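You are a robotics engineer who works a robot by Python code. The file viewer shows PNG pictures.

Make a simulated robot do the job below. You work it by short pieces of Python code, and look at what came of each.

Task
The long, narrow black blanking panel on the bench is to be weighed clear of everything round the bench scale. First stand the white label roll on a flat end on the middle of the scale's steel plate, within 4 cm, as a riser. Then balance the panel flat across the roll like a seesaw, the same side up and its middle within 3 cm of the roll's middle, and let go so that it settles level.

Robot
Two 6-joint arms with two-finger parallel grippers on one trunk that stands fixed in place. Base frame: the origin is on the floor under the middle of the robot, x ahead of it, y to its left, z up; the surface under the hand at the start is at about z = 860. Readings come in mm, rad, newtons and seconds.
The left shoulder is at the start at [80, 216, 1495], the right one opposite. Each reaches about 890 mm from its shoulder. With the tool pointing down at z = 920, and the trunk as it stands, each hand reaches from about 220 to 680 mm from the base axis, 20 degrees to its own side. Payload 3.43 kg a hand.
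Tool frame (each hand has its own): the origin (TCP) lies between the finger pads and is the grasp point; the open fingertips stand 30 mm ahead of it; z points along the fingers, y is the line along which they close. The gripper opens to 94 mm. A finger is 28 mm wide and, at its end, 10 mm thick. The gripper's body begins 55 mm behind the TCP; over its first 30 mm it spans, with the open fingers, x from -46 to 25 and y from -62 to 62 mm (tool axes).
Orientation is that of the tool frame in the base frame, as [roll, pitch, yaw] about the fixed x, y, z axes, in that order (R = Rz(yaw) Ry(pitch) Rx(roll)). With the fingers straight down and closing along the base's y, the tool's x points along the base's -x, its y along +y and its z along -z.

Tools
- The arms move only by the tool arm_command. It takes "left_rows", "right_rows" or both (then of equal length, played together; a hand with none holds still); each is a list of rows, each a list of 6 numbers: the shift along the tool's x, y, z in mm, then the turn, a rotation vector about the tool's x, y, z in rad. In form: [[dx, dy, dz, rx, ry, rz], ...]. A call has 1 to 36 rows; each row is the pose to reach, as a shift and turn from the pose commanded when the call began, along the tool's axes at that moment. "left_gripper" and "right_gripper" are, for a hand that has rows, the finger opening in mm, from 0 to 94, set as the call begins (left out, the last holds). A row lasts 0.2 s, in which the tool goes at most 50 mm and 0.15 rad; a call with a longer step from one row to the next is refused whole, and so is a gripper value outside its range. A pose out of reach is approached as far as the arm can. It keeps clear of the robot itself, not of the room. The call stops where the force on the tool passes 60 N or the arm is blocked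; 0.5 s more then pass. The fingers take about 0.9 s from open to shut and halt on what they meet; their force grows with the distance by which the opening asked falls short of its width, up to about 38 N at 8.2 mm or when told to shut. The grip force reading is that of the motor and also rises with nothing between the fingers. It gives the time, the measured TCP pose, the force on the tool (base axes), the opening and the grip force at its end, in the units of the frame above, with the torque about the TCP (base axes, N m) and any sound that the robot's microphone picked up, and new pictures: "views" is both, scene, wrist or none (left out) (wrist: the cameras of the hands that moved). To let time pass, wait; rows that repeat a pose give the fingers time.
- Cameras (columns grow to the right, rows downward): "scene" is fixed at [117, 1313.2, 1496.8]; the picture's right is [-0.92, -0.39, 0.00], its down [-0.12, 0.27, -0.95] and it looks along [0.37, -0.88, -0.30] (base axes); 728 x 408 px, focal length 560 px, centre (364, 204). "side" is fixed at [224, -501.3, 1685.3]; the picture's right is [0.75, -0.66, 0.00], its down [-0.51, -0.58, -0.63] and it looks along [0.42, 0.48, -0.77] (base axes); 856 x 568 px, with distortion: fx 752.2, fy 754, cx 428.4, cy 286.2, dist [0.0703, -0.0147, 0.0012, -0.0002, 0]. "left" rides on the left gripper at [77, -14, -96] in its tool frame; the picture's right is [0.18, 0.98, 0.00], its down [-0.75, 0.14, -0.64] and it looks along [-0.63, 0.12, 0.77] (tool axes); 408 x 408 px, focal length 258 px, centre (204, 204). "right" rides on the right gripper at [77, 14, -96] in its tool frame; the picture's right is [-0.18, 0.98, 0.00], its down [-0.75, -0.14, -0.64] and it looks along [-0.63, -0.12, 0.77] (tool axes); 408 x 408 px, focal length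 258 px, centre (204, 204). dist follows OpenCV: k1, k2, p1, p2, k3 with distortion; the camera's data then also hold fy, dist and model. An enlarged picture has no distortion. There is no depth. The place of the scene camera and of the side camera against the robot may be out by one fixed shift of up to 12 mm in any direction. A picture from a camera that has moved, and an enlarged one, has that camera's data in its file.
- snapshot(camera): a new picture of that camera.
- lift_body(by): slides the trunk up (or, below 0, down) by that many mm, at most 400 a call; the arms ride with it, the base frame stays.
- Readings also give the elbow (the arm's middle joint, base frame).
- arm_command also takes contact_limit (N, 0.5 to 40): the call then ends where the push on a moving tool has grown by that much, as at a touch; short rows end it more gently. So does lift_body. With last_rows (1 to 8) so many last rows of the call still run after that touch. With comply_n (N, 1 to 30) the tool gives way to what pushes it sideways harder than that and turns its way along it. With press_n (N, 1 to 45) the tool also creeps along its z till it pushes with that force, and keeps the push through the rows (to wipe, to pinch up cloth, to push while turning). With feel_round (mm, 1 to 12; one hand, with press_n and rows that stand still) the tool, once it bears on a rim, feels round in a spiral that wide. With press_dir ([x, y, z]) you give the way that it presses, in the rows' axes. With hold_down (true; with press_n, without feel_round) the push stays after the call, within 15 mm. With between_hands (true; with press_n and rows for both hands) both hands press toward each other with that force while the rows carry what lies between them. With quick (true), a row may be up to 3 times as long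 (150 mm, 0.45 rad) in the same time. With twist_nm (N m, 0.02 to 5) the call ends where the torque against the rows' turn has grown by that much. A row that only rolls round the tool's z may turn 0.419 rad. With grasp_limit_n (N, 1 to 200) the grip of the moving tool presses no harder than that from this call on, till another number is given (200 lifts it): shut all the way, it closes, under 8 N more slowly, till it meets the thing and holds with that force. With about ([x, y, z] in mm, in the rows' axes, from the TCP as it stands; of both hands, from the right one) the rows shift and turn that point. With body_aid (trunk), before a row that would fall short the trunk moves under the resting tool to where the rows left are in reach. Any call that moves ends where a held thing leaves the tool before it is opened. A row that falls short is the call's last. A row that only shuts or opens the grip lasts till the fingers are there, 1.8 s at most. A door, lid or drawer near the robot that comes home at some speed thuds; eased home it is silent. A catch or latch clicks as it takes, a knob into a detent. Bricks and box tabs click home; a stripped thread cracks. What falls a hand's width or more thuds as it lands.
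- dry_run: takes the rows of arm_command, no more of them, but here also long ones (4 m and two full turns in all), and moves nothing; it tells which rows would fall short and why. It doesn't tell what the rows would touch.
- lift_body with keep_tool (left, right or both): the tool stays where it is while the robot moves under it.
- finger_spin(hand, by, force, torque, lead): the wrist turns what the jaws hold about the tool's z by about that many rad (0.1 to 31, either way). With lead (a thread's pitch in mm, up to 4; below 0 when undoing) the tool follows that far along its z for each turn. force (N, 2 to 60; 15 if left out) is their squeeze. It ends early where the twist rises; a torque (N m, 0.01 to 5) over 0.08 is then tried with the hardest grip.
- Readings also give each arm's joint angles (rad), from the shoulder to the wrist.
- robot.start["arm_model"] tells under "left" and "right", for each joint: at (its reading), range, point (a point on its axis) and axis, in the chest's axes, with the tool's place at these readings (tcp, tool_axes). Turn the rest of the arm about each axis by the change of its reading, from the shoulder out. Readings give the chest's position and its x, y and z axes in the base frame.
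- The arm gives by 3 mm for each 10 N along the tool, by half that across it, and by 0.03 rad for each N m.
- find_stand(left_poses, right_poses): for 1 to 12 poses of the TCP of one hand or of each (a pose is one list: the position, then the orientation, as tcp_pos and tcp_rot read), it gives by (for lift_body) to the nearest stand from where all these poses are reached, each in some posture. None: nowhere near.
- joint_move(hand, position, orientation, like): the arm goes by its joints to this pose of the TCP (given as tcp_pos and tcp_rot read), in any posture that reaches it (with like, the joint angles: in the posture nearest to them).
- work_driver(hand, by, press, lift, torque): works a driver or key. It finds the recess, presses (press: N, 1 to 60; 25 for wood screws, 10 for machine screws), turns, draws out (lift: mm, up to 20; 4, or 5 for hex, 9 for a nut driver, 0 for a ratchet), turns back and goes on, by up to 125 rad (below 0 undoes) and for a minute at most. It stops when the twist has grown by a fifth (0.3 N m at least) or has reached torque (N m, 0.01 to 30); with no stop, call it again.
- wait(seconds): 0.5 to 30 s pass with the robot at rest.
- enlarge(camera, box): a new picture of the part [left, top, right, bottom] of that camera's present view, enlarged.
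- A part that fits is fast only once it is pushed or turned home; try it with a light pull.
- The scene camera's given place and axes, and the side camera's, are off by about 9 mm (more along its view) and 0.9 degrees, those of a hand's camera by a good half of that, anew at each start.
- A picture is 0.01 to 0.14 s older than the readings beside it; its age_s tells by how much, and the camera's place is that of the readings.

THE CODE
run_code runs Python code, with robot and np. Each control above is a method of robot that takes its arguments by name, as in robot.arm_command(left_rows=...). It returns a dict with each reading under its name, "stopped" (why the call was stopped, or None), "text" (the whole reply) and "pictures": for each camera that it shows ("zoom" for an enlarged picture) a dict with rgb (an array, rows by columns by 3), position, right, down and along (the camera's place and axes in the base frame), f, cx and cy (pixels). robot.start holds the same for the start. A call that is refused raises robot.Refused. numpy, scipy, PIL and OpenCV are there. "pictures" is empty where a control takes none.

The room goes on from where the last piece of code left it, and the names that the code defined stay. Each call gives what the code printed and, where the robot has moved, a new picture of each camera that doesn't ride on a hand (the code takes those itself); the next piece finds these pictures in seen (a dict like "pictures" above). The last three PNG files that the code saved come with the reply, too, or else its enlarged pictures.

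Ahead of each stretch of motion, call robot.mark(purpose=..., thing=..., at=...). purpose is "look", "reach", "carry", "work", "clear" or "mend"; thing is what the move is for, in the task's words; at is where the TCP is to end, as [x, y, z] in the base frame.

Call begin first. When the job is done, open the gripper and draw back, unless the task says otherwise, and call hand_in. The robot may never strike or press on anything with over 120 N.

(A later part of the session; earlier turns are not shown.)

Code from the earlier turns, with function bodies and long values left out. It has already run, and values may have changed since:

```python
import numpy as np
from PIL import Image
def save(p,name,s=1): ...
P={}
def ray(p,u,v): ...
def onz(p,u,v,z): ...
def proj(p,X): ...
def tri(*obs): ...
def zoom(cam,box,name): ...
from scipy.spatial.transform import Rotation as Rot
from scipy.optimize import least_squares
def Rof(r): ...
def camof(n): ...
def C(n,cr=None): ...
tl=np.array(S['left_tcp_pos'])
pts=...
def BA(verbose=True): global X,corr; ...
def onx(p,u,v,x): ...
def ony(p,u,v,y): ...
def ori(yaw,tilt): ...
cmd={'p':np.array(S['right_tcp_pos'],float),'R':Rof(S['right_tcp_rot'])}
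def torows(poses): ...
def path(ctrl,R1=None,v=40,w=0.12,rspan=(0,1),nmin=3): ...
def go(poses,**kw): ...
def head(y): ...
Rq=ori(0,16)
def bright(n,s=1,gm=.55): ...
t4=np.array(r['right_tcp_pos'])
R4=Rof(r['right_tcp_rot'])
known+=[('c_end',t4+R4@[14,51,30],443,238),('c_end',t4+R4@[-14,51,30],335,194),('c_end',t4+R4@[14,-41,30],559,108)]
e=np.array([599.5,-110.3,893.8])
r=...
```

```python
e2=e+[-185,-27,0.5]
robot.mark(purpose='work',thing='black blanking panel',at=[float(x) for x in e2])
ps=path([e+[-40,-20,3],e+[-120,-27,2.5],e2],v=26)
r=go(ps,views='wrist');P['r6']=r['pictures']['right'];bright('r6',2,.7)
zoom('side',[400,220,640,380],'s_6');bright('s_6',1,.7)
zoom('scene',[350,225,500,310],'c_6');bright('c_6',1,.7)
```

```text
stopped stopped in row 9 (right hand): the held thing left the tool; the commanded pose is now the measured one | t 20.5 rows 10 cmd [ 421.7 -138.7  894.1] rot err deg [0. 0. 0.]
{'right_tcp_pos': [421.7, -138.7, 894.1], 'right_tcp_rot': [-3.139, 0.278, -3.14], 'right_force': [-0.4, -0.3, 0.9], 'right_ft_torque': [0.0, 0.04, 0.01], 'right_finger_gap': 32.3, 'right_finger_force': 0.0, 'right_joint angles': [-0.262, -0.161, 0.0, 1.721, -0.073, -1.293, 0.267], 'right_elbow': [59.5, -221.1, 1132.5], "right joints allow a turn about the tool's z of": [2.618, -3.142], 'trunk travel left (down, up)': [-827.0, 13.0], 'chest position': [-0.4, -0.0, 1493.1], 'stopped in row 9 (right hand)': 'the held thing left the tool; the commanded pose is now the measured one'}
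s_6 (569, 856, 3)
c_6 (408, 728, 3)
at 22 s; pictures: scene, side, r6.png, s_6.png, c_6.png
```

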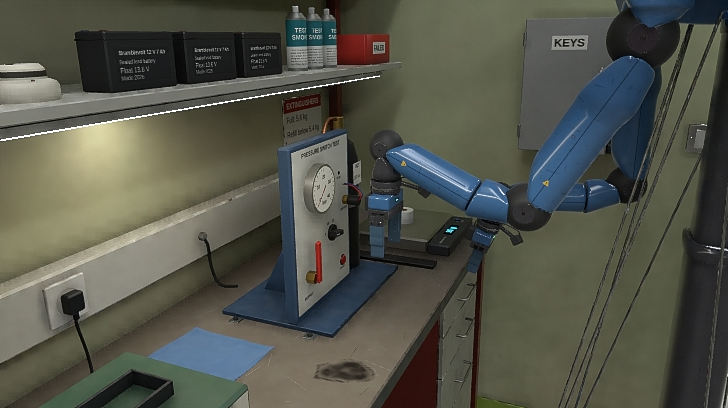

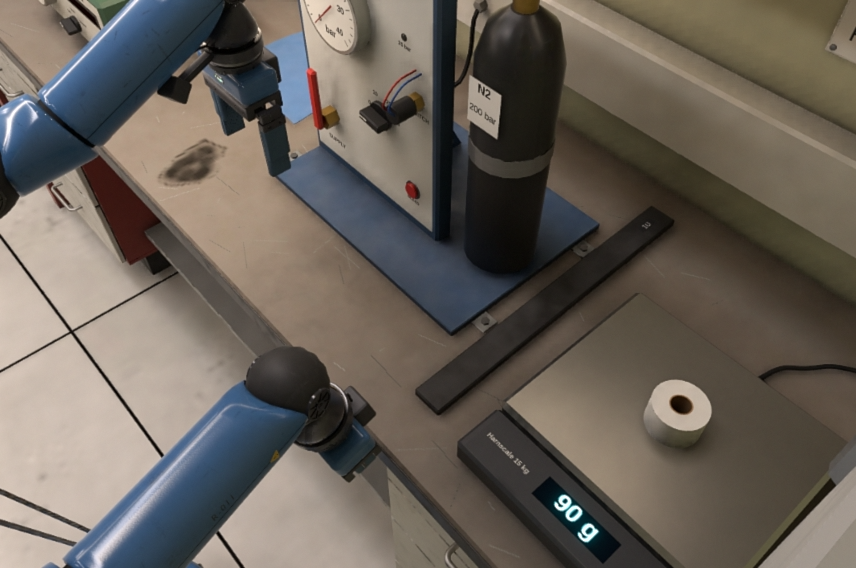

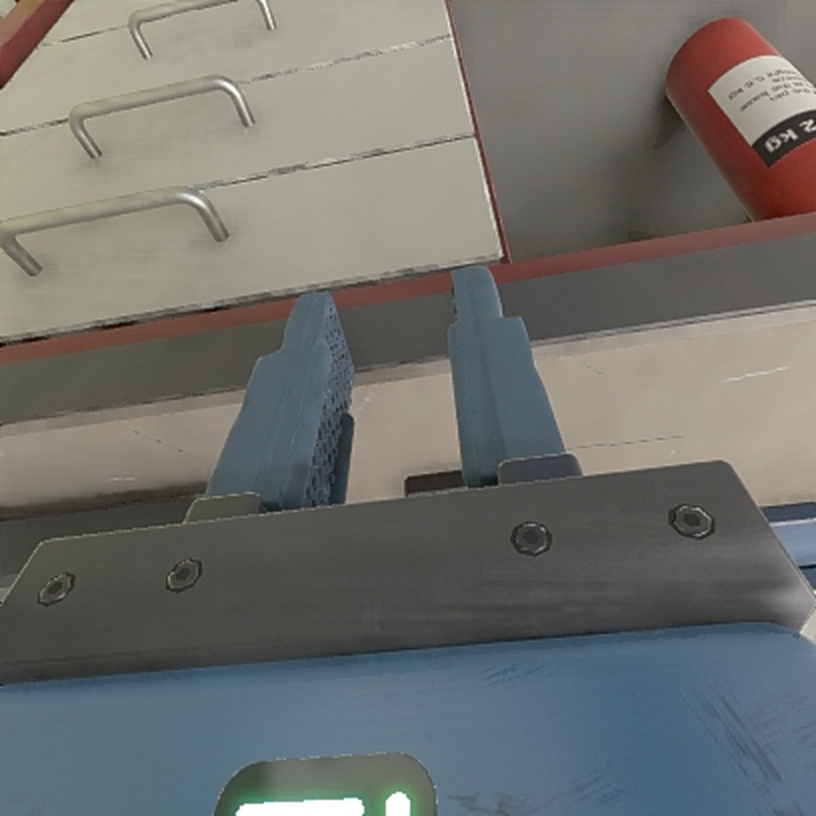

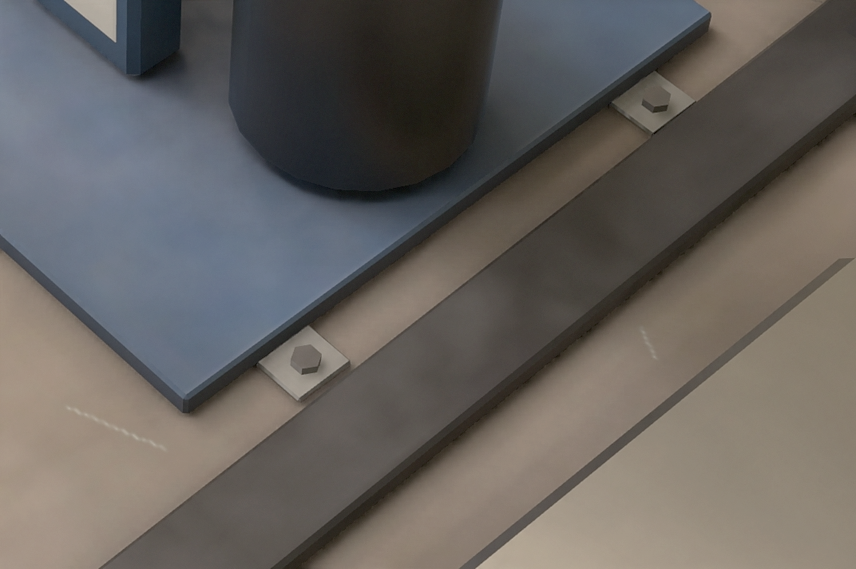

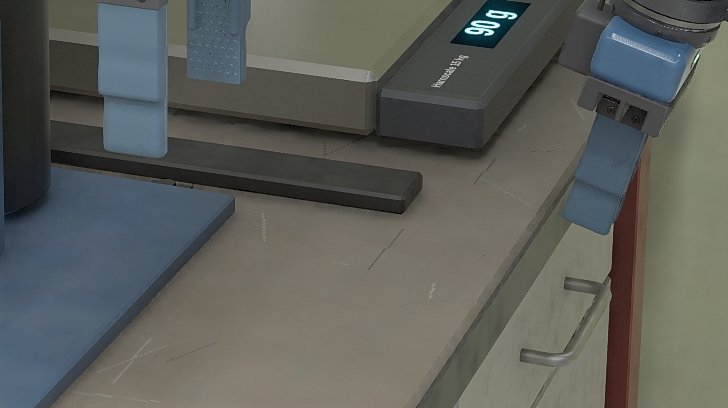

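```python
print(r['text'])
zoom('side',[390,340,530,430],'s_7n');bright('s_7n',1,.6)
zoom('side',[570,190,710,280],'s_7f');bright('s_7f',1,.5)
zoom('scene',[400,245,450,280],'c_7');bright('c_7',1,.55)
```

```text
time_s: 20.5
left_tcp_pos: [552.5, 212.7, 1068.4]
left_tcp_rot: [-3.14, 0.001, 3.141]
left_force: [0.1, -0.6, -0.3]
left_ft_torque: [-0.03, 0.0, 0.02]
left_finger_gap: 94.0
left_finger_force: 0.0
left_joint angles: [-0.007, 0.382, 0.0, 1.628, 0.0, -2.009, 0.007]
left_elbow: [249.4, 214.4, 1174.6]
right_tcp_pos: [421.7, -138.7, 894.1]
right_tcp_rot: [-3.139, 0.278, -3.14]
right_force: [-0.4, -0.3, 0.9]
right_ft_torque: [0.0, 0.04, 0.01]
right_finger_gap: 32.3
right_finger_force: 0.0
right_joint angles: [-0.262, -0.161, 0.0, 1.721, -0.073, -1.293, 0.267]
right_elbow: [59.5, -221.1, 1132.5]
right joints allow a turn about the tool's z of: [2.618, -3.142]
trunk travel left (down, up): [-827.0, 13.0]
chest position: [-0.4, -0.0, 1493.1]
chest axes: [[1.0, 0.0, 0.0001], [0.0, 1.0, 0.0], [-0.0001, 0.0, 1.0]]
stopped in row 9 (right hand): the held thing left the tool; the commanded pose is now the measured one
s_7n (569, 856, 3)
s_7f (569, 856, 3)
c_7 (408, 728, 3)
at 22 s; pictures: s_7n.png, s_7f.png, c_7.png
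```

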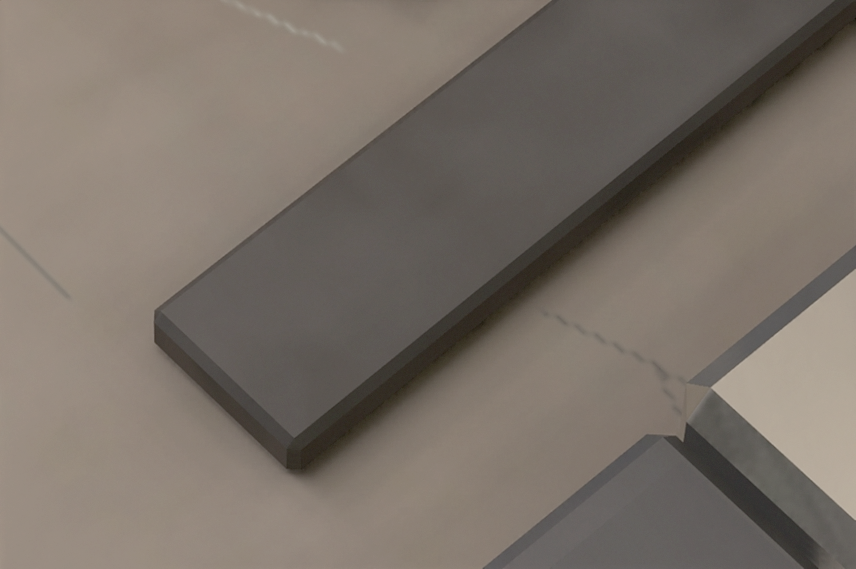

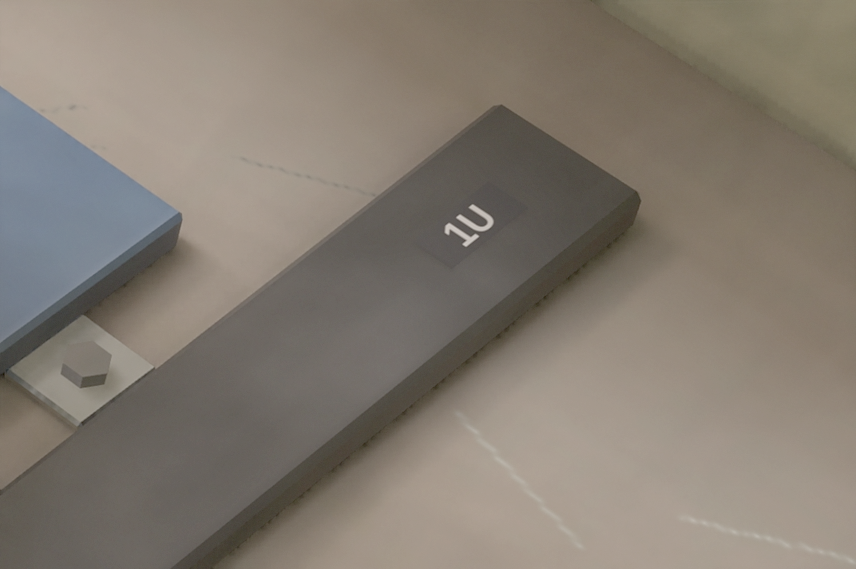

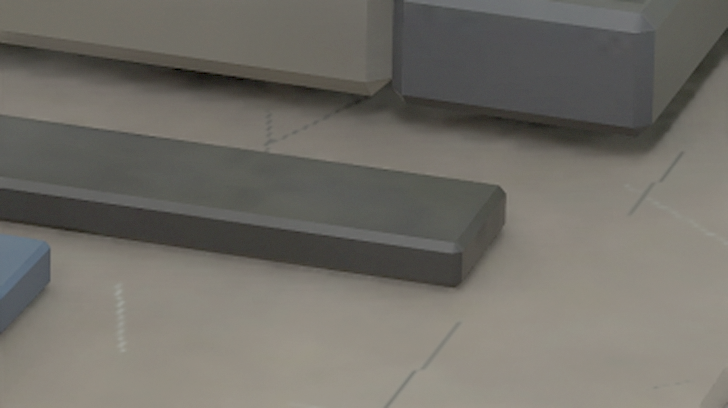

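```python
print(tri((C('s_7n'),164,312),(C('c_7'),456,243)),tri((C('s_7n'),294,437),(C('c_7'),497,184)))
zt=870.3
cs=np.array([onz(C('s_7n'),164,312,zt),onz(C('s_7n'),294,437,zt),onz(C('s_7f'),501,105,zt),onz(C('s_7f'),637,191,zt)]);print(cs.round(1))
pm=cs.mean(0);ax=cs[2:].mean(0)-cs[:2].mean(0);pyaw=np.degrees(np.arctan2(ax[1],ax[0]));print(pm,np.linalg.norm(ax),pyaw)
# cylinder: tangent rays in plan
T=[('s_6',229,100),('s_6',484,105),('c_near',159,150),('c_6',50,150),('r1',153,225)]
def rr(x):
    out=[]
    for n,u,v in T:
        o,d=ray(C(n),u,v);d=d[:2]/np.linalg.norm(d[:2]);w=x[:2]-o[:2];out.append(abs(d[0]*w[1]-d[1]*w[0])-x[2])
    return out
o=least_squares(rr,[778,-15,50]);print('cyl',o.x,o.fun)
# gripper rail: bottom corners seen on the left hand
print('rail',tri((C('s_lf'),333,237),(C('c_lf'),446,24))[0]-tl, onz(C('c_lf'),334,112,tl[2]+55)-tl,onz(C('c_lf'),184,94,tl[2]+55)-tl,onz(C('s_lf'),333,237,tl[2]+55)-tl)
for tilt in (16,20,25,30,35):
    Rm=ori(pyaw,tilt);low=Rm@[14,0,30]
    mm=np.array([pm[0]-low[0]-8,pm[1],860-low[2]]);w=mm-205*Rm[:,2]
    h=np.hypot(w[0]-79.6,w[1]+215.6)
    print(tilt,mm.round(1),'wrist',w.round(),[ (dz,round(float(np.hypot(h,1493.3-dz-w[2])))) for dz in(0,100,150,200,300)])
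```

```text
(array([ 536.6, -114.9,  870.8]), [0.2, 0.2]) (array([ 537.4, -154.1,  871.1]), [0.3, 0.3])
[[ 537.  -114.6  870.3]
 [ 537.4 -153.8  870.3]
 [1012.1 -107.5  870.3]
 [1013.1 -147.4  870.3]]
[ 774.899 -130.836  870.3  ] 475.40115121268485 0.8122450199285011
cyl [778.725 -17.256  51.374] [-0.46  -0.131  0.447 -0.185  0.329]
rail [-23.4 -47.1  55.3] [-22.128  45.495  55.   ] [24.435 47.054 55.   ] [-23.549 -46.917  55.   ]
16 [ 772.1 -130.8  892.7] wrist [ 716. -132. 1090.] [(0, 758), (100, 710), (150, 690), (200, 673), (300, 650)]
20 [ 769.8 -130.8  893. ] wrist [ 700. -132. 1086.] [(0, 747), (100, 697), (150, 677), (200, 659), (300, 635)]
25 [ 766.9 -130.8  893.1] wrist [ 680. -132. 1079.] [(0, 735), (100, 683), (150, 662), (200, 643), (300, 617)]
30 [ 764.  -130.8  893. ] wrist [ 662. -132. 1071.] [(0, 724), (100, 671), (150, 648), (200, 629), (300, 601)]
35 [ 761.2 -130.8  892.6] wrist [ 644. -133. 1061.] [(0, 716), (100, 660), (150, 636), (200, 616), (300, 585)]
at 22 s; pictures: none, as the robot has not moved
```

```python
def midpose(tilt,zl=859.8):
    Rm=ori(pyaw,tilt);low=Rm@[14,0,30]
    return np.array([pm[0]-low[0]-7,pm[1],zl-low[2]]),Rm
for dz in (130,150):
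  for tilt in (18,20,22,24,26):
    mm,Rm=midpose(tilt)
    print(dz,tilt,mm.round(1),robot.dry_run(right_rows=torows([(mm+[-60,0,dz+30],Rm),(mm+[0,0,dz],Rm),(mm+[0,0,dz-4],Rm)]))['text'][:200])
mm,Rm=midpose(22)
print(robot.find_stand(right_poses=[list(map(float,np.r_[mm,Rot.from_matrix(Rm).as_euler('xyz')]))])['text'])
zoom('side',[220,330,400,500],'s_hand');bright('s_hand',1,.7)
print('strap edge',[ray(C('s_cyl'),u,v)[1] for u,v in[(534,265)]])
for u,v in[(534,265),(555,120),(368,270)]:
    o_,d=ray(C('s_cyl'),u,v);d=d[:2]/np.linalg.norm(d[:2]);w=o.x[:2]-o_[:2];print(abs(d[0]*w[1]-d[1]*w[0]))
```

```text
130 18 [ 771.9 -130.8  892.7] right hand would fall short: row 2, 3 (row 2: the arm is stretched; short by 10.0 mm and 0.0 rad; the last pose is in reach with the trunk moved by -50.0 mm; with body_aid the robot looks for a place 
130 20 [ 770.8 -130.8  892.8] right hand would fall short: row 2, 3 (row 2: the arm is stretched; short by 4.0 mm and 0.0 rad; the last pose is in reach with the trunk moved by -50.0 mm; with body_aid the robot looks for a place f
130 22 [ 769.6 -130.8  892.9] every row is in reach
130 24 [ 768.5 -130.8  892.9] every row is in reach
130 26 [ 767.3 -130.8  892.9] every row is in reach
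150 18 [ 771.9 -130.8  892.7] right hand would fall short: row 3 (row 3: the arm is stretched; short by 4.0 mm and 0.0 rad; the last pose is in reach with the trunk moved by -50.0 mm; with body_aid the robot looks for a place from
150 20 [ 770.8 -130.8  892.8] every row is in reach
150 22 [ 769.6 -130.8  892.9] every row is in reach
150 24 [ 768.5 -130.8  892.9] every row is in reach
150 26 [ 767.3 -130.8  892.9] every row is in reach
by: -400.0
s_hand (569, 856, 3)
strap edge [array([ 0.62 ,  0.46 , -0.635])]
53.62481039122707
52.331399241493386
52.20675768077257
at 22 s; pictures: scene, side, s_hand.png
```

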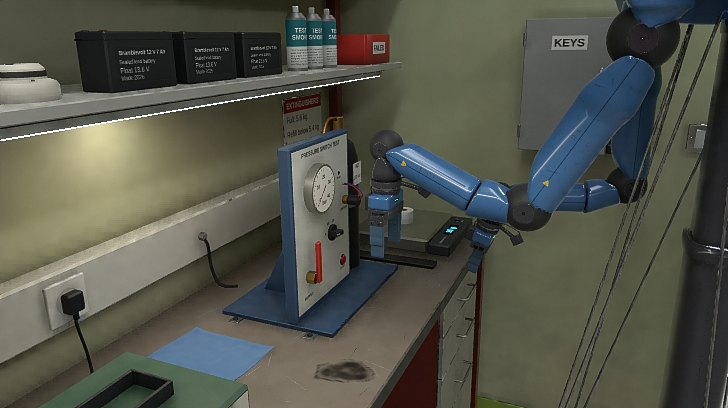

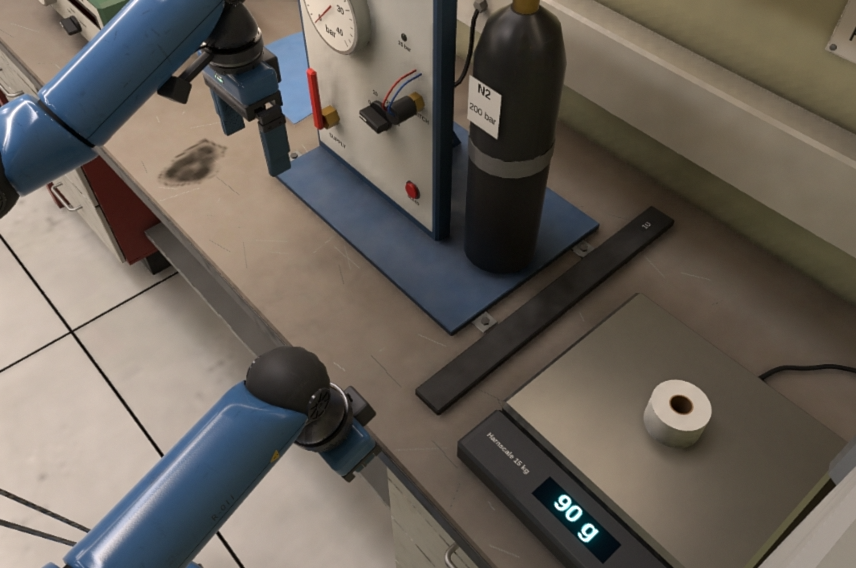

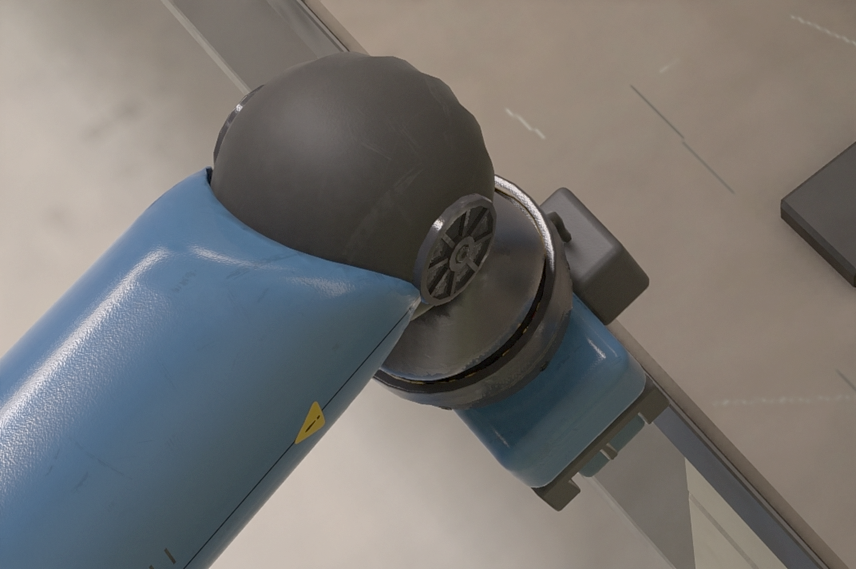

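```python
mm,Rm=midpose(23)
robot.mark(purpose='mend',thing='black blanking panel',at=[float(x) for x in mm])
r=robot.lift_body(by=-145,keep_tool='right');print(r['text'])
cmd['p']=np.array(r['right_tcp_pos'],float);cmd['R']=Rof(r['right_tcp_rot'])
mpre=mm+[-22,-1.5,27]
ps=path([cmd['p']+[25,0,55],[660,-135,945],mpre],Rm,v=42,rspan=(.1,.8))
d=robot.dry_run(right_rows=torows(ps+[(mm,Rm),(mm-[0,0,4],Rm)]))['text'];print(d)
if not r['stopped'] and d.startswith('every row'):
    robot.mark(purpose='reach',thing='black blanking panel',at=[float(x) for x in mm])
    r=go(ps,right_gripper=60,views='wrist');P['r8']=r['pictures']['right'];bright('r8',2,.7)
    zoom('side',[420,180,660,340],'s_8');bright('s_8',1,.7)
```

```text
time_s: 24.2
left_tcp_pos: [552.9, 211.9, 924.6]
left_tcp_rot: [-3.14, 0.001, 3.141]
left_force: [-0.3, -0.4, -0.3]
left_ft_torque: [0.01, 0.01, -0.01]
left_finger_gap: 94.0
left_finger_force: 0.0
left_joint angles: [-0.007, 0.382, 0.0, 1.628, 0.0, -2.011, 0.007]
left_elbow: [252.1, 212.0, 1030.1]
right_tcp_pos: [422.0, -138.9, 894.5]
right_tcp_rot: [-3.139, 0.276, -3.14]
right_force: [-0.1, 0.9, 0.4]
right_ft_torque: [-0.04, 0.0, -0.02]
right_finger_gap: 0.0
right_finger_force: 3.2
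right_joint angles: [-0.26, -0.117, 0.0, 2.142, -0.072, -1.758, 0.234]
right_elbow: [75.4, -216.2, 985.2]
trunk travel left (down, up): [-682.0, 158.0]
chest position: [0.4, -0.9, 1349.5]
chest axes: [[1.0, 0.0, -0.0003], [0.0, 1.0, 0.0], [0.0003, 0.0, 1.0]]
every row is in reach
stopped None | t 27.0 rows 12 cmd [ 747.1 -132.3  919.9] rot err deg [ 0.14  0.08 -0.15]
{'right_tcp_pos': [748.3, -130.8, 919.3], 'right_tcp_rot': [3.139, 0.4, -3.131], 'right_force': [-0.1, -0.3, 1.0], 'right_ft_torque': [0.0, -0.03, 0.0], 'right_finger_gap': 60.0, 'right_finger_force': 0.0, 'right_joint angles': [-0.143, 0.749, 0.0, 0.934, -0.051, -1.286, 0.134], 'right_elbow': [350.6, -175.6, 1111.3], "right joints allow a turn about the tool's z of": [2.793, -3.142], 'trunk travel left (down, up)': [-682.0, 158.0], 'chest position': [0.4, -0.9, 1349.7]}
s_8 (569, 856, 3)
at 27 s; pictures: scene, side, r8.png, s_8.png
```

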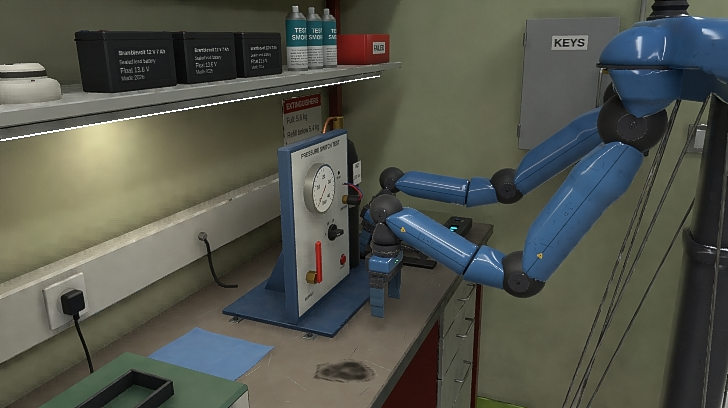

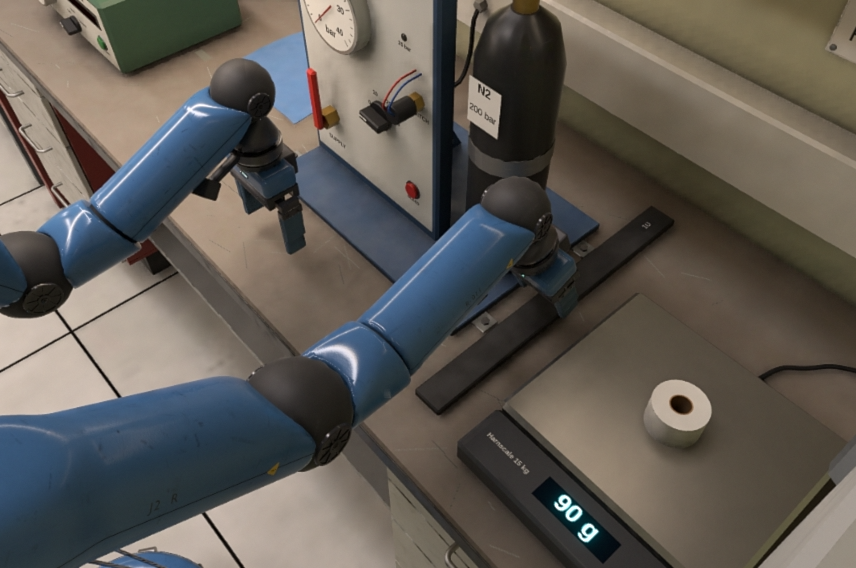

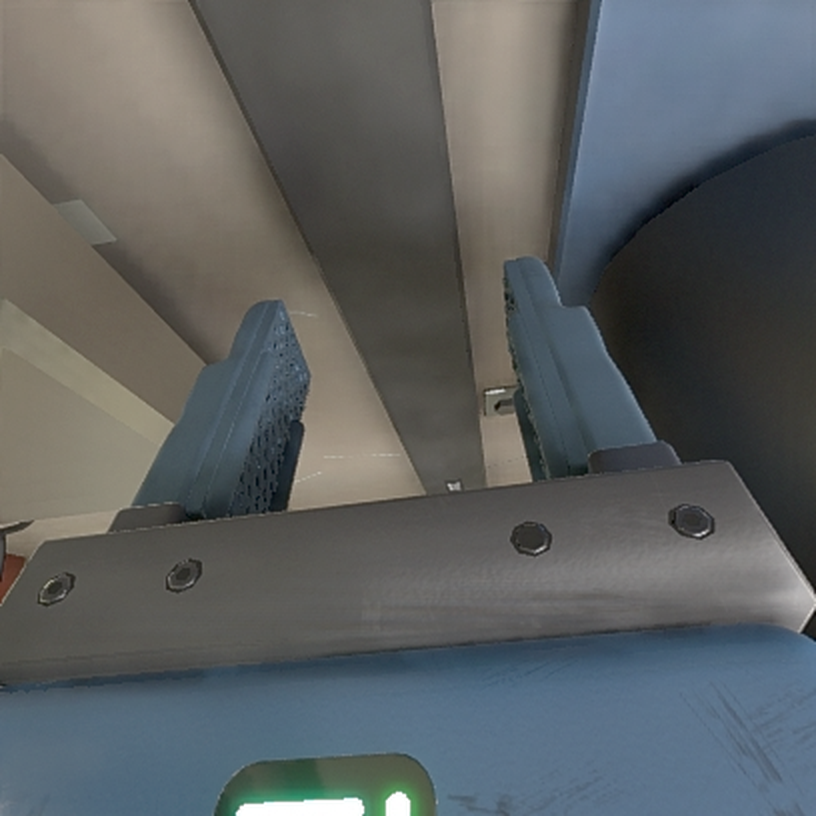

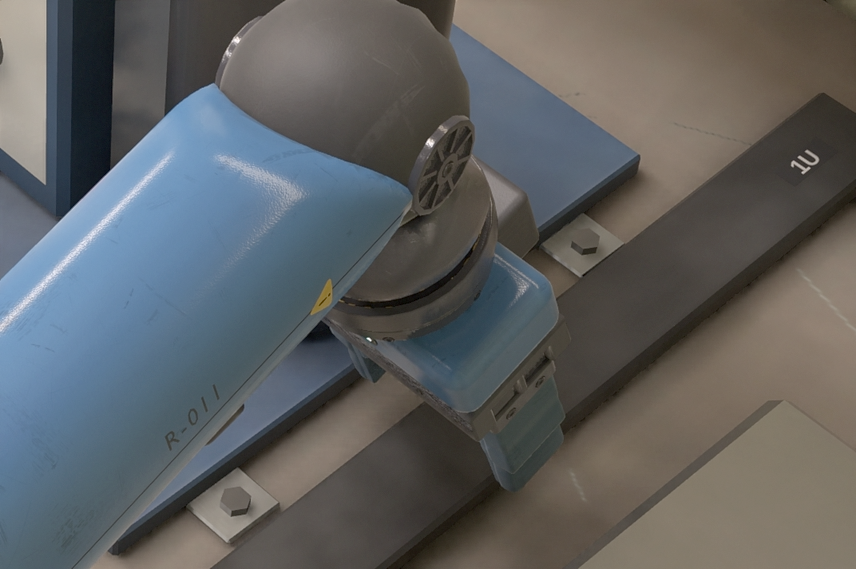

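```python
for z in (866,868.3,870):
    print(z,[onz(C('r8'),u/2,v/2,z).round(1) for u,v in[(189,0),(431,0),(312,255),(457,240),(424,490),(485,480)]])
print([(mm+Rm@[x,0,30]).round(1) for x in(14,-14)])
print('bolt',tri((C('s_8'),584,236),(C('r4'),0,0))[0] if 0 else onz(C('s_8'),584,236,864.5))
```

```text
866 [array([ 683.8, -154.5,  866. ]), array([ 692.3, -109.5,  866. ]), array([ 752. , -152.9,  866. ]), array([ 756. , -108.8,  866. ]), array([ 989.9, -148.4,  866. ]), array([ 984.2, -104.9,  866. ])]
868.3 [array([ 682.9, -153.7,  868.3]), array([ 691.2, -109.6,  868.3]), array([ 749.8, -152.2,  868.3]), array([ 753.6, -108.9,  868.3]), array([ 982.9, -147.7,  868.3]), array([ 977.3, -105.1,  868.3])]
870 [array([ 682.2, -153.1,  870. ]), array([ 690.4, -109.7,  870. ]), array([ 748.1, -151.6,  870. ]), array([ 751.9, -109. ,  870. ]), array([ 977.7, -147.2,  870. ]), array([ 972.2, -105.3,  870. ])]
[array([ 767.9, -130.9,  859.8]), array([ 793.7, -130.5,  870.7])]
bolt [878.483 -91.219 864.5  ]
at 27 s; pictures: none, as the robot has not moved
```

```python
mm2=mm+[0,-0.6,-0.6]
robot.mark(purpose='reach',thing='black blanking panel',at=[float(x) for x in mm2])
r=go(path([mm2],v=8),contact_limit=4)
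if not r['stopped']:
    r=go([(mm2,Rm)],right_gripper=0,grasp_limit_n=200,views='wrist');P['r9']=r['pictures']['right'];bright('r9',2,.7)
zoom('side',[520,270,640,350],'s_9');bright('s_9',1,.6)
```

```text
stopped None | t 28.9 rows 6 cmd [ 769.1 -131.4  892.3] rot err deg [ 0.03  0.08 -0.19]
{'right_tcp_pos': [769.4, -131.1, 892.4], 'right_tcp_rot': [3.141, 0.4, -3.131], 'right_force': [-0.4, 0.2, 1.1], 'right_ft_torque': [-0.09, 0.06, -0.03], 'right_finger_gap': 60.0, 'right_finger_force': 0.1, 'right_joint angles': [-0.136, 0.878, 0.0, 0.604, -0.054, -1.084, 0.14], 'right_elbow': [379.0, -175.6, 1144.8], "right joints allow a turn about the tool's z of": [2.793, -3.142], 'trunk travel left (down, up)': [-682.0, 158.0], 'chest position': [-0.1, -0.9, 1349.8]}
stopped None | t 30.2 rows 1 cmd [ 769.1 -131.4  892.3] rot err deg [-0.09  0.14  0.16]
{'right_tcp_pos': [769.5, -130.6, 892.4], 'right_tcp_rot': [-3.14, 0.399, -3.124], 'right_force': [-1.0, -0.6, 3.9], 'right_mean force': [-1.09, -0.11, 2.67], 'right_ft_torque': [-0.02, 0.05, 0.01], 'right_finger_gap': 43.1, 'right_finger_force': 38.2, 'right_joint angles': [-0.136, 0.88, 0.0, 0.6, -0.052, -1.082, 0.133], 'right_elbow': [382.6, -175.6, 1146.6], "right joints allow a turn about the tool's z of": [2.793, -3.142], 'trunk travel left (down, up)': [-682.0, 158.0], 'chest position': [0.0, -0.7, 1350.6]}
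s_9 (569, 856, 3)
at 30 s; pictures: scene, side, r9.png, s_9.png
```

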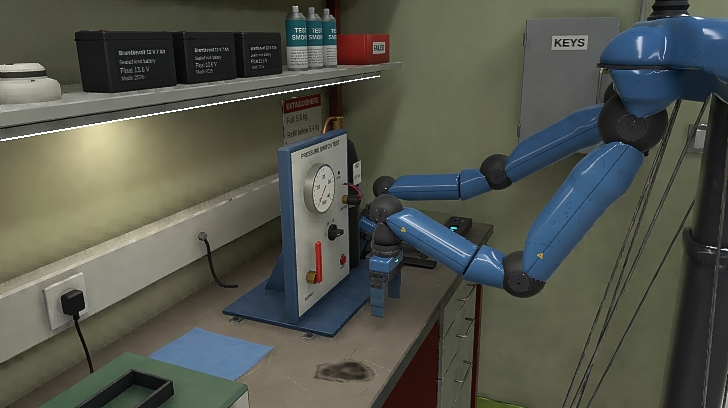

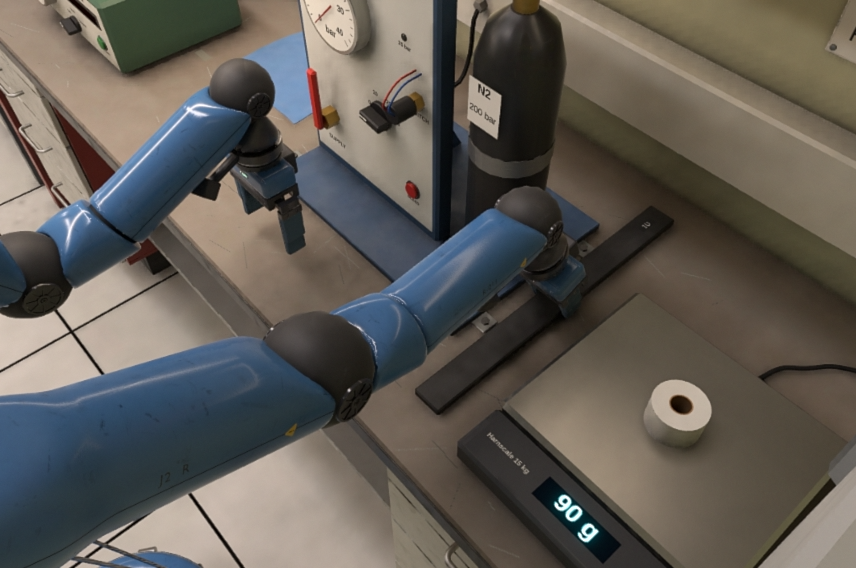

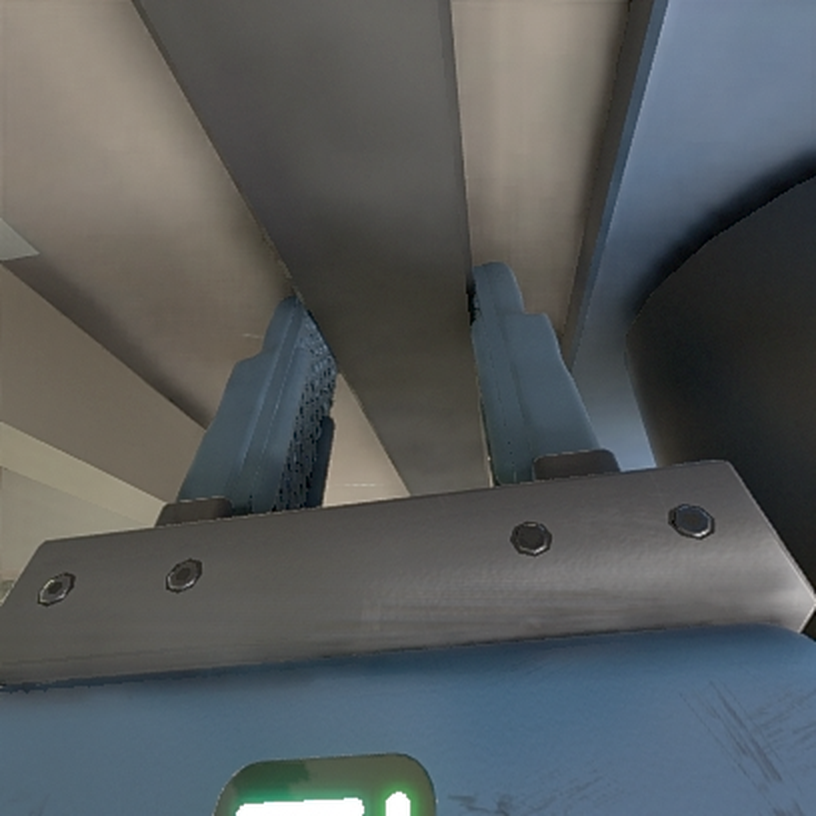

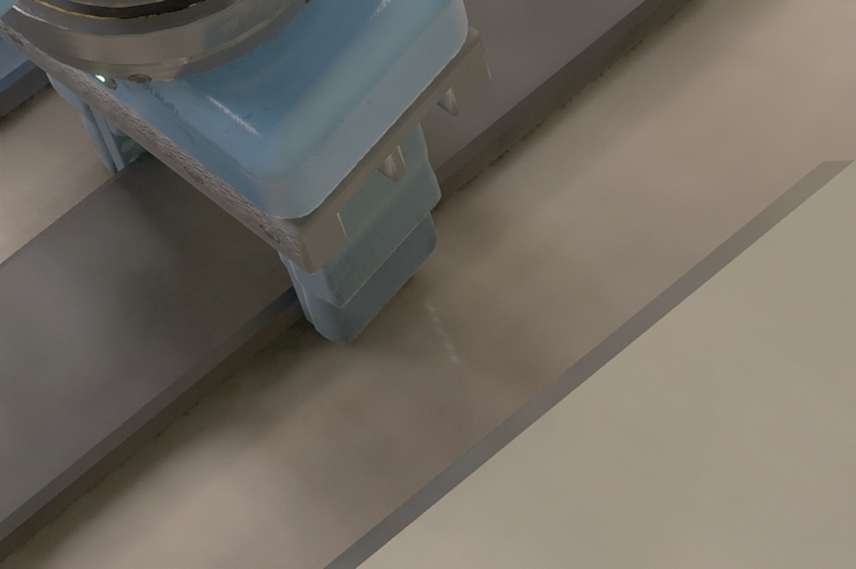

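```python
tg=np.array(r['right_tcp_pos']);off=pm-tg   # panel top middle from the TCP
rollc=X['roll2'].copy()
fin=np.array([rollc[0]-off[0],rollc[1]-off[1],tg[2]+rollc[2]-858.8]);print(off,fin)
robot.mark(purpose='carry',thing='black blanking panel',at=[float(x) for x in fin])
r=go(path([mm2+[-2,-1,16],mm2+[-22,-6,35]],v=12),views='wrist');P['r10']=r['pictures']['right'];bright('r10',2,.7)
zoom('side',[380,320,520,420],'s_10n');bright('s_10n',1,.6)
zoom('side',[570,170,710,270],'s_10f');bright('s_10f',1,.5)
dd=np.array(r['right_tcp_pos'])-tg
print([proj(C('s_10n'),c+dd).round() for c in cs[:2]],[proj(C('s_10f'),c+dd).round() for c in cs[2:]])
```

```text
[  5.399  -0.236 -22.1  ] [ 707.032 -358.494  981.454]
stopped None | t 31.7 rows 5 cmd [ 747.1 -137.4  927.3] rot err deg [-0.09  0.14  0.16]
{'right_tcp_pos': [748.6, -137.3, 927.4], 'right_tcp_rot': [-3.14, 0.399, -3.124], 'right_force': [-0.2, 0.0, -0.7], 'right_ft_torque': [0.01, 0.03, -0.01], 'right_finger_gap': 43.1, 'right_finger_force': 38.4, 'right_joint angles': [-0.129, 0.747, 0.0, 0.96, -0.045, -1.309, 0.115], 'right_elbow': [353.7, -181.1, 1110.0], "right joints allow a turn about the tool's z of": [2.793, -3.142], 'trunk travel left (down, up)': [-682.0, 158.0], 'chest position': [0.2, -0.5, 1350.4]}
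s_10n (569, 856, 3)
s_10f (569, 856, 3)
[array([181., 386.]), array([307., 508.])] [array([496., 159.]), array([626., 241.])]
at 32 s; pictures: scene, side, r10.png, s_10n.png, s_10f.png
```

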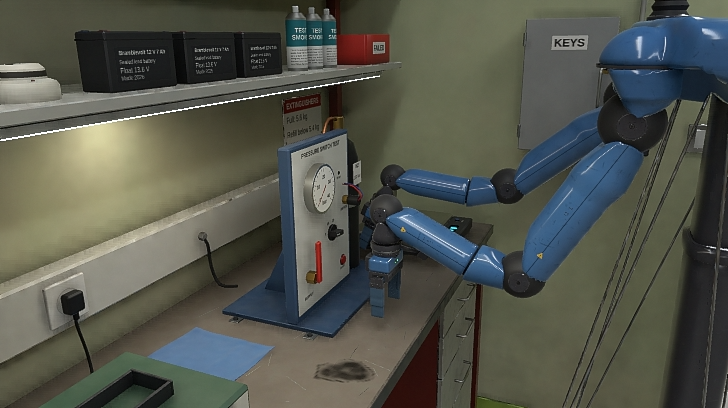

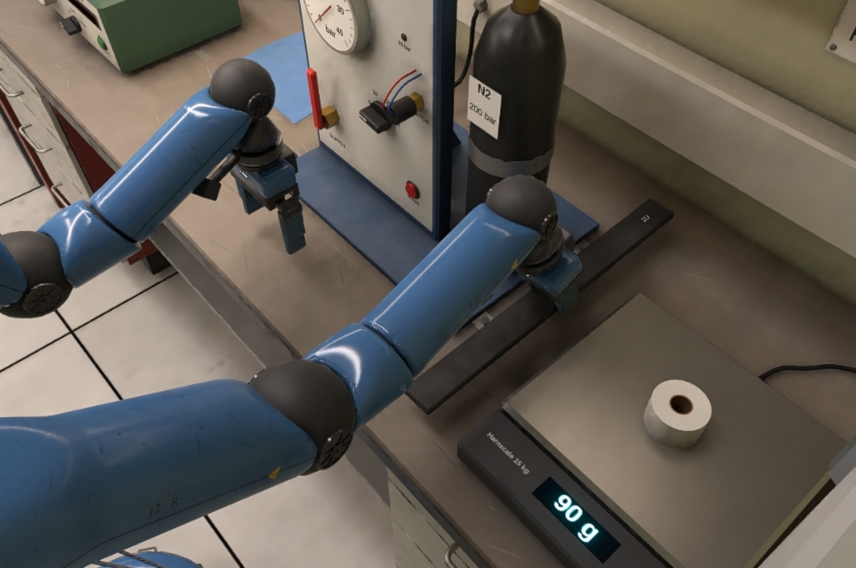

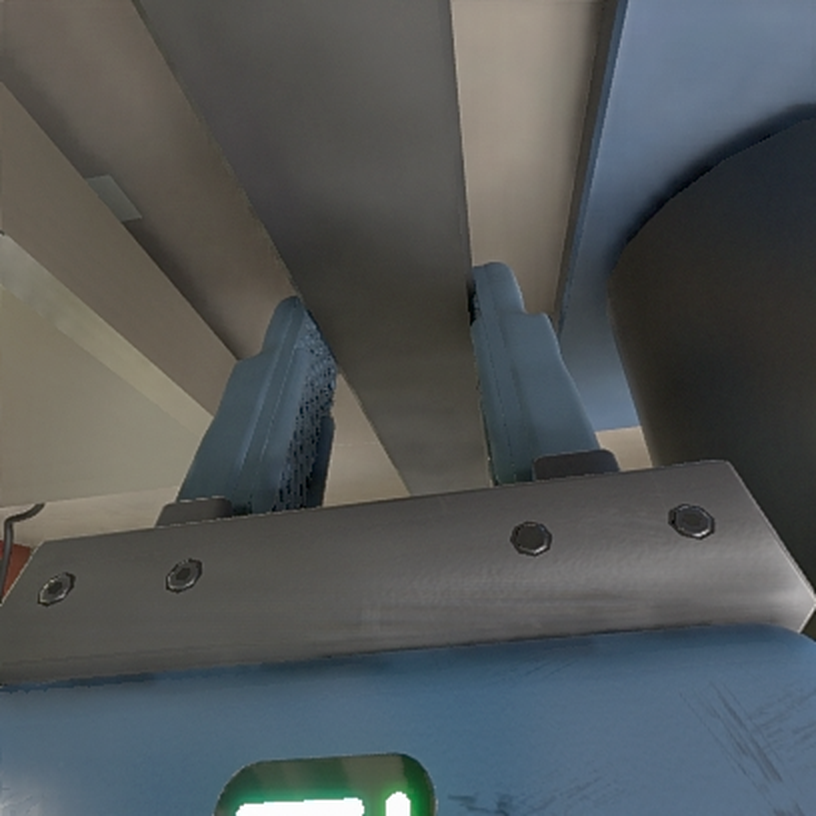

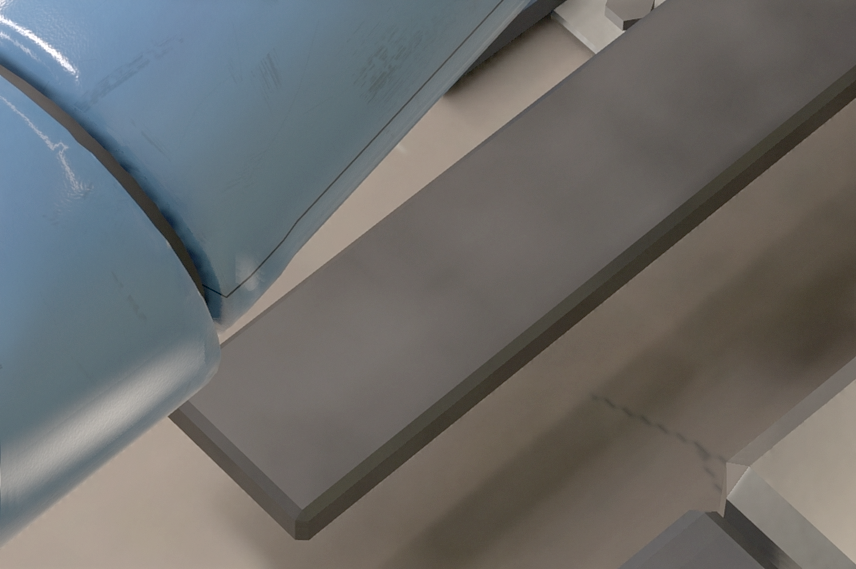

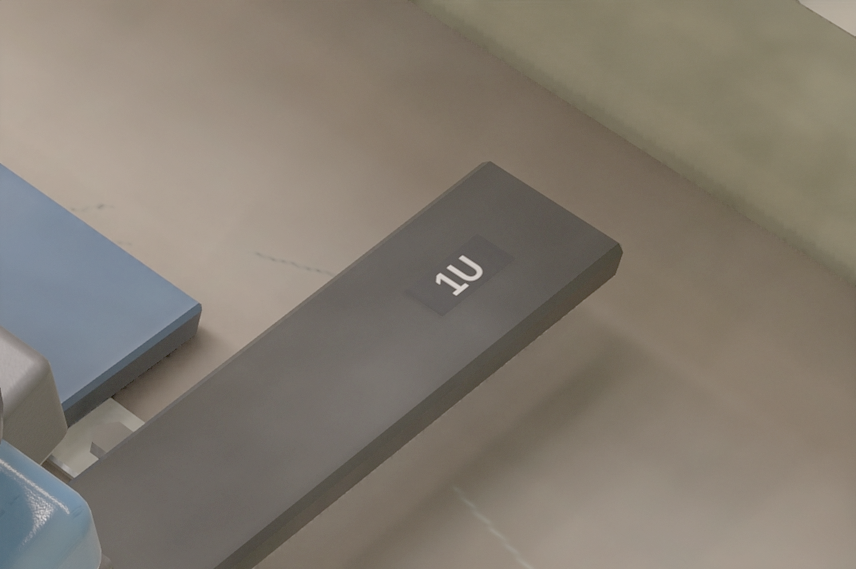

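```python
robot.mark(purpose='carry',thing='black blanking panel',at=[float(x) for x in fin])
ps=path([[715,-155,1005],[707,-300,1014],fin+[0,0,28],fin+[0,0,5]],v=30)
print(np.array([p for p,_ in ps]).round())
d=robot.dry_run(right_rows=torows(ps))['text'];print(d)
r=go(ps)
if not r['stopped']:
    r=go([(fin+[0,0,5-1.2*i],Rm) for i in range(1,8)],contact_limit=2.5,views='wrist');P['r11']=r['pictures']['right'];bright('r11',2,.7)
zoom('scene',[330,170,510,270],'c_11');bright('c_11',1,.7)
```

```text
[[ 745. -138.  931.]
 [ 740. -142.  943.]
 [ 732. -150.  963.]
 [ 723. -166.  984.]
 [ 716. -189. 1000.]
 [ 712. -217. 1008.]
 [ 710. -246. 1011.]
 [ 709. -275. 1012.]
 [ 707. -304. 1012.]
 [ 707. -333. 1011.]
 [ 707. -353. 1003.]
 [ 707. -358.  991.]
 [ 707. -358.  986.]]
every row is in reach
stopped None | t 35.3 rows 13 cmd [ 707.  -358.5  986.5] rot err deg [-0.09  0.14  0.16]
{'right_tcp_pos': [708.2, -356.1, 987.2], 'right_tcp_rot': [-3.14, 0.399, -3.124], 'right_force': [-0.7, -0.2, -1.1], 'right_ft_torque': [-0.02, 0.0, 0.04], 'right_finger_gap': 43.1, 'right_finger_force': 38.0, 'right_joint angles': [0.255, 0.682, 0.0, 1.269, 0.106, -1.564, -0.253], 'right_elbow': [328.0, -278.8, 1091.3], "right joints allow a turn about the tool's z of": [3.142, -2.618], 'trunk travel left (down, up)': [-682.0, 158.0], 'chest position': [0.3, -0.8, 1350.4]}
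stopped stopped in row 6 (right hand): the force on the tool changed by as much as was asked; the commanded pose now lies on the row's line, as far along as the tool got | t 36.9 rows 7 cmd [ 707.1 -358.3  983.3] rot err deg [0. 0. 0.]
{'right_tcp_pos': [707.1, -358.3, 983.3], 'right_tcp_rot': [-3.14, 0.399, -3.124], 'right_force': [0.0, 0.0, -0.4], 'right_ft_torque': [0.04, -0.01, -0.01], 'right_finger_gap': 43.1, 'right_finger_force': 38.1, 'right_joint angles': [0.257, 0.681, 0.0, 1.262, 0.106, -1.555, -0.255], 'right_elbow': [328.0, -278.8, 1091.3], "right joints allow a turn about the tool's z of": [3.142, -2.618], 'trunk travel left (down, up)': [-682.0, 158.0], 'chest position': [0.5, -0.9, 1350.4], 'stopped in row 6 (right hand)': "the force on the tool changed by as much as was asked; the commanded pose now lies on the row's line, as far along as the tool got"}
c_11 (408, 728, 3)
at 37 s; pictures: scene, side, r11.png, c_11.png
```

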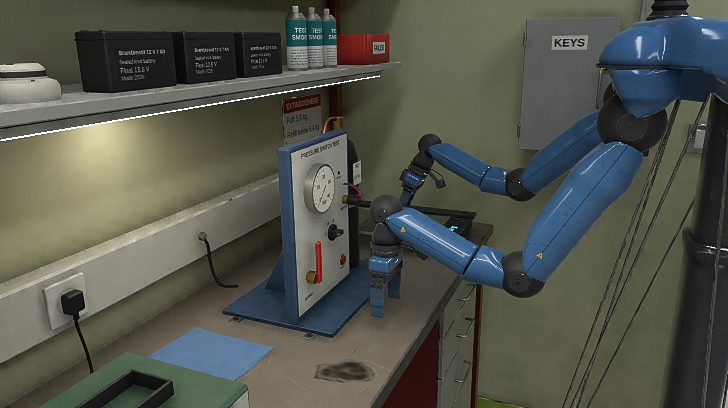

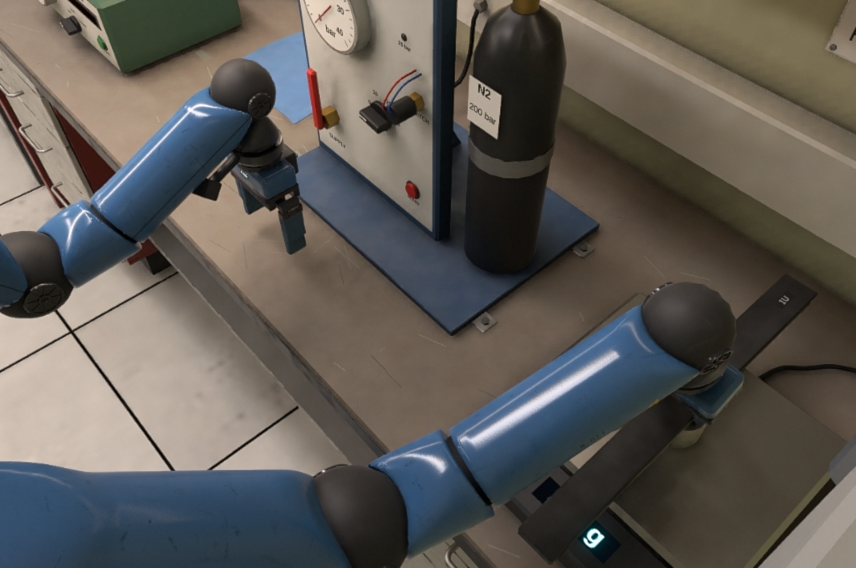

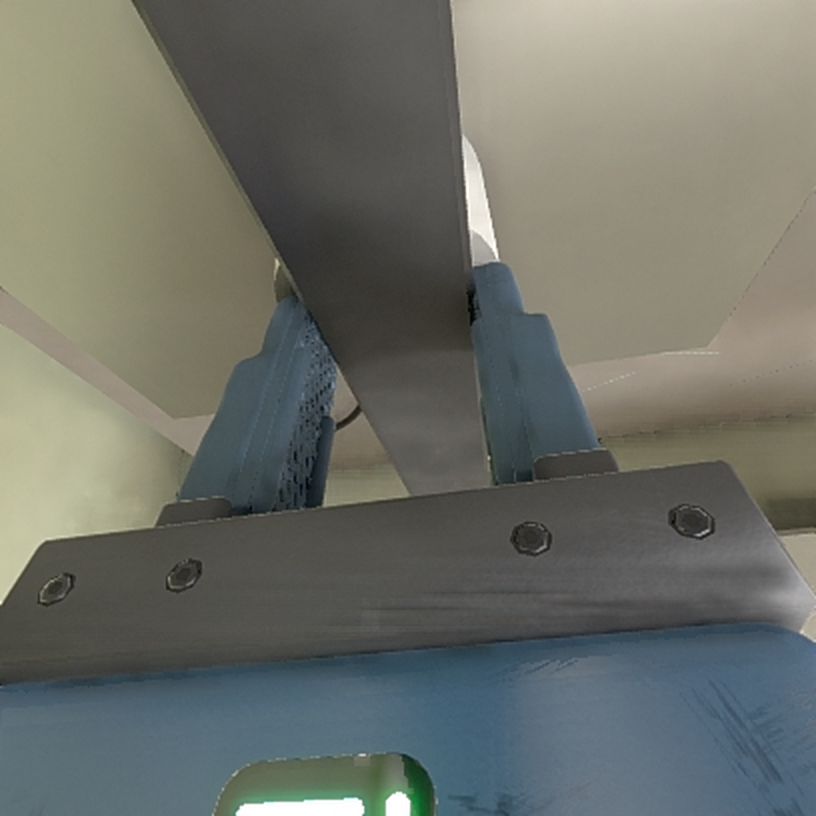

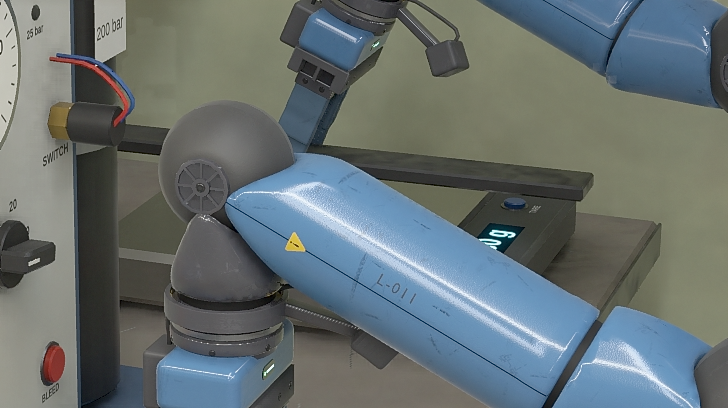

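```python
dd=np.array(r['right_tcp_pos'])-tg
zoom('side',[500,468,650,568],'s_11n');bright('s_11n',1,.6)
zoom('side',[720,255,856,345],'s_11f');bright('s_11f',1,.5)
zoom('scene',[430,203,490,240],'c_11n');bright('c_11n',1,.7)
print([proj(C('s_11n'),c+dd).round() for c in cs[:2]],[proj(C('s_11f'),c+dd).round() for c in cs[2:]],[proj(C('c_11n'),c+dd).round() for c in cs[:2]])
```

```text
s_11n (569, 856, 3)
s_11f (569, 856, 3)
c_11n (408, 728, 3)
[array([119., 353.]), array([291., 525.])] [array([428., 124.]), array([616., 242.])] [array([519., 142.]), array([549., 103.])]
at 37 s; pictures: s_11n.png, s_11f.png, c_11n.png
```

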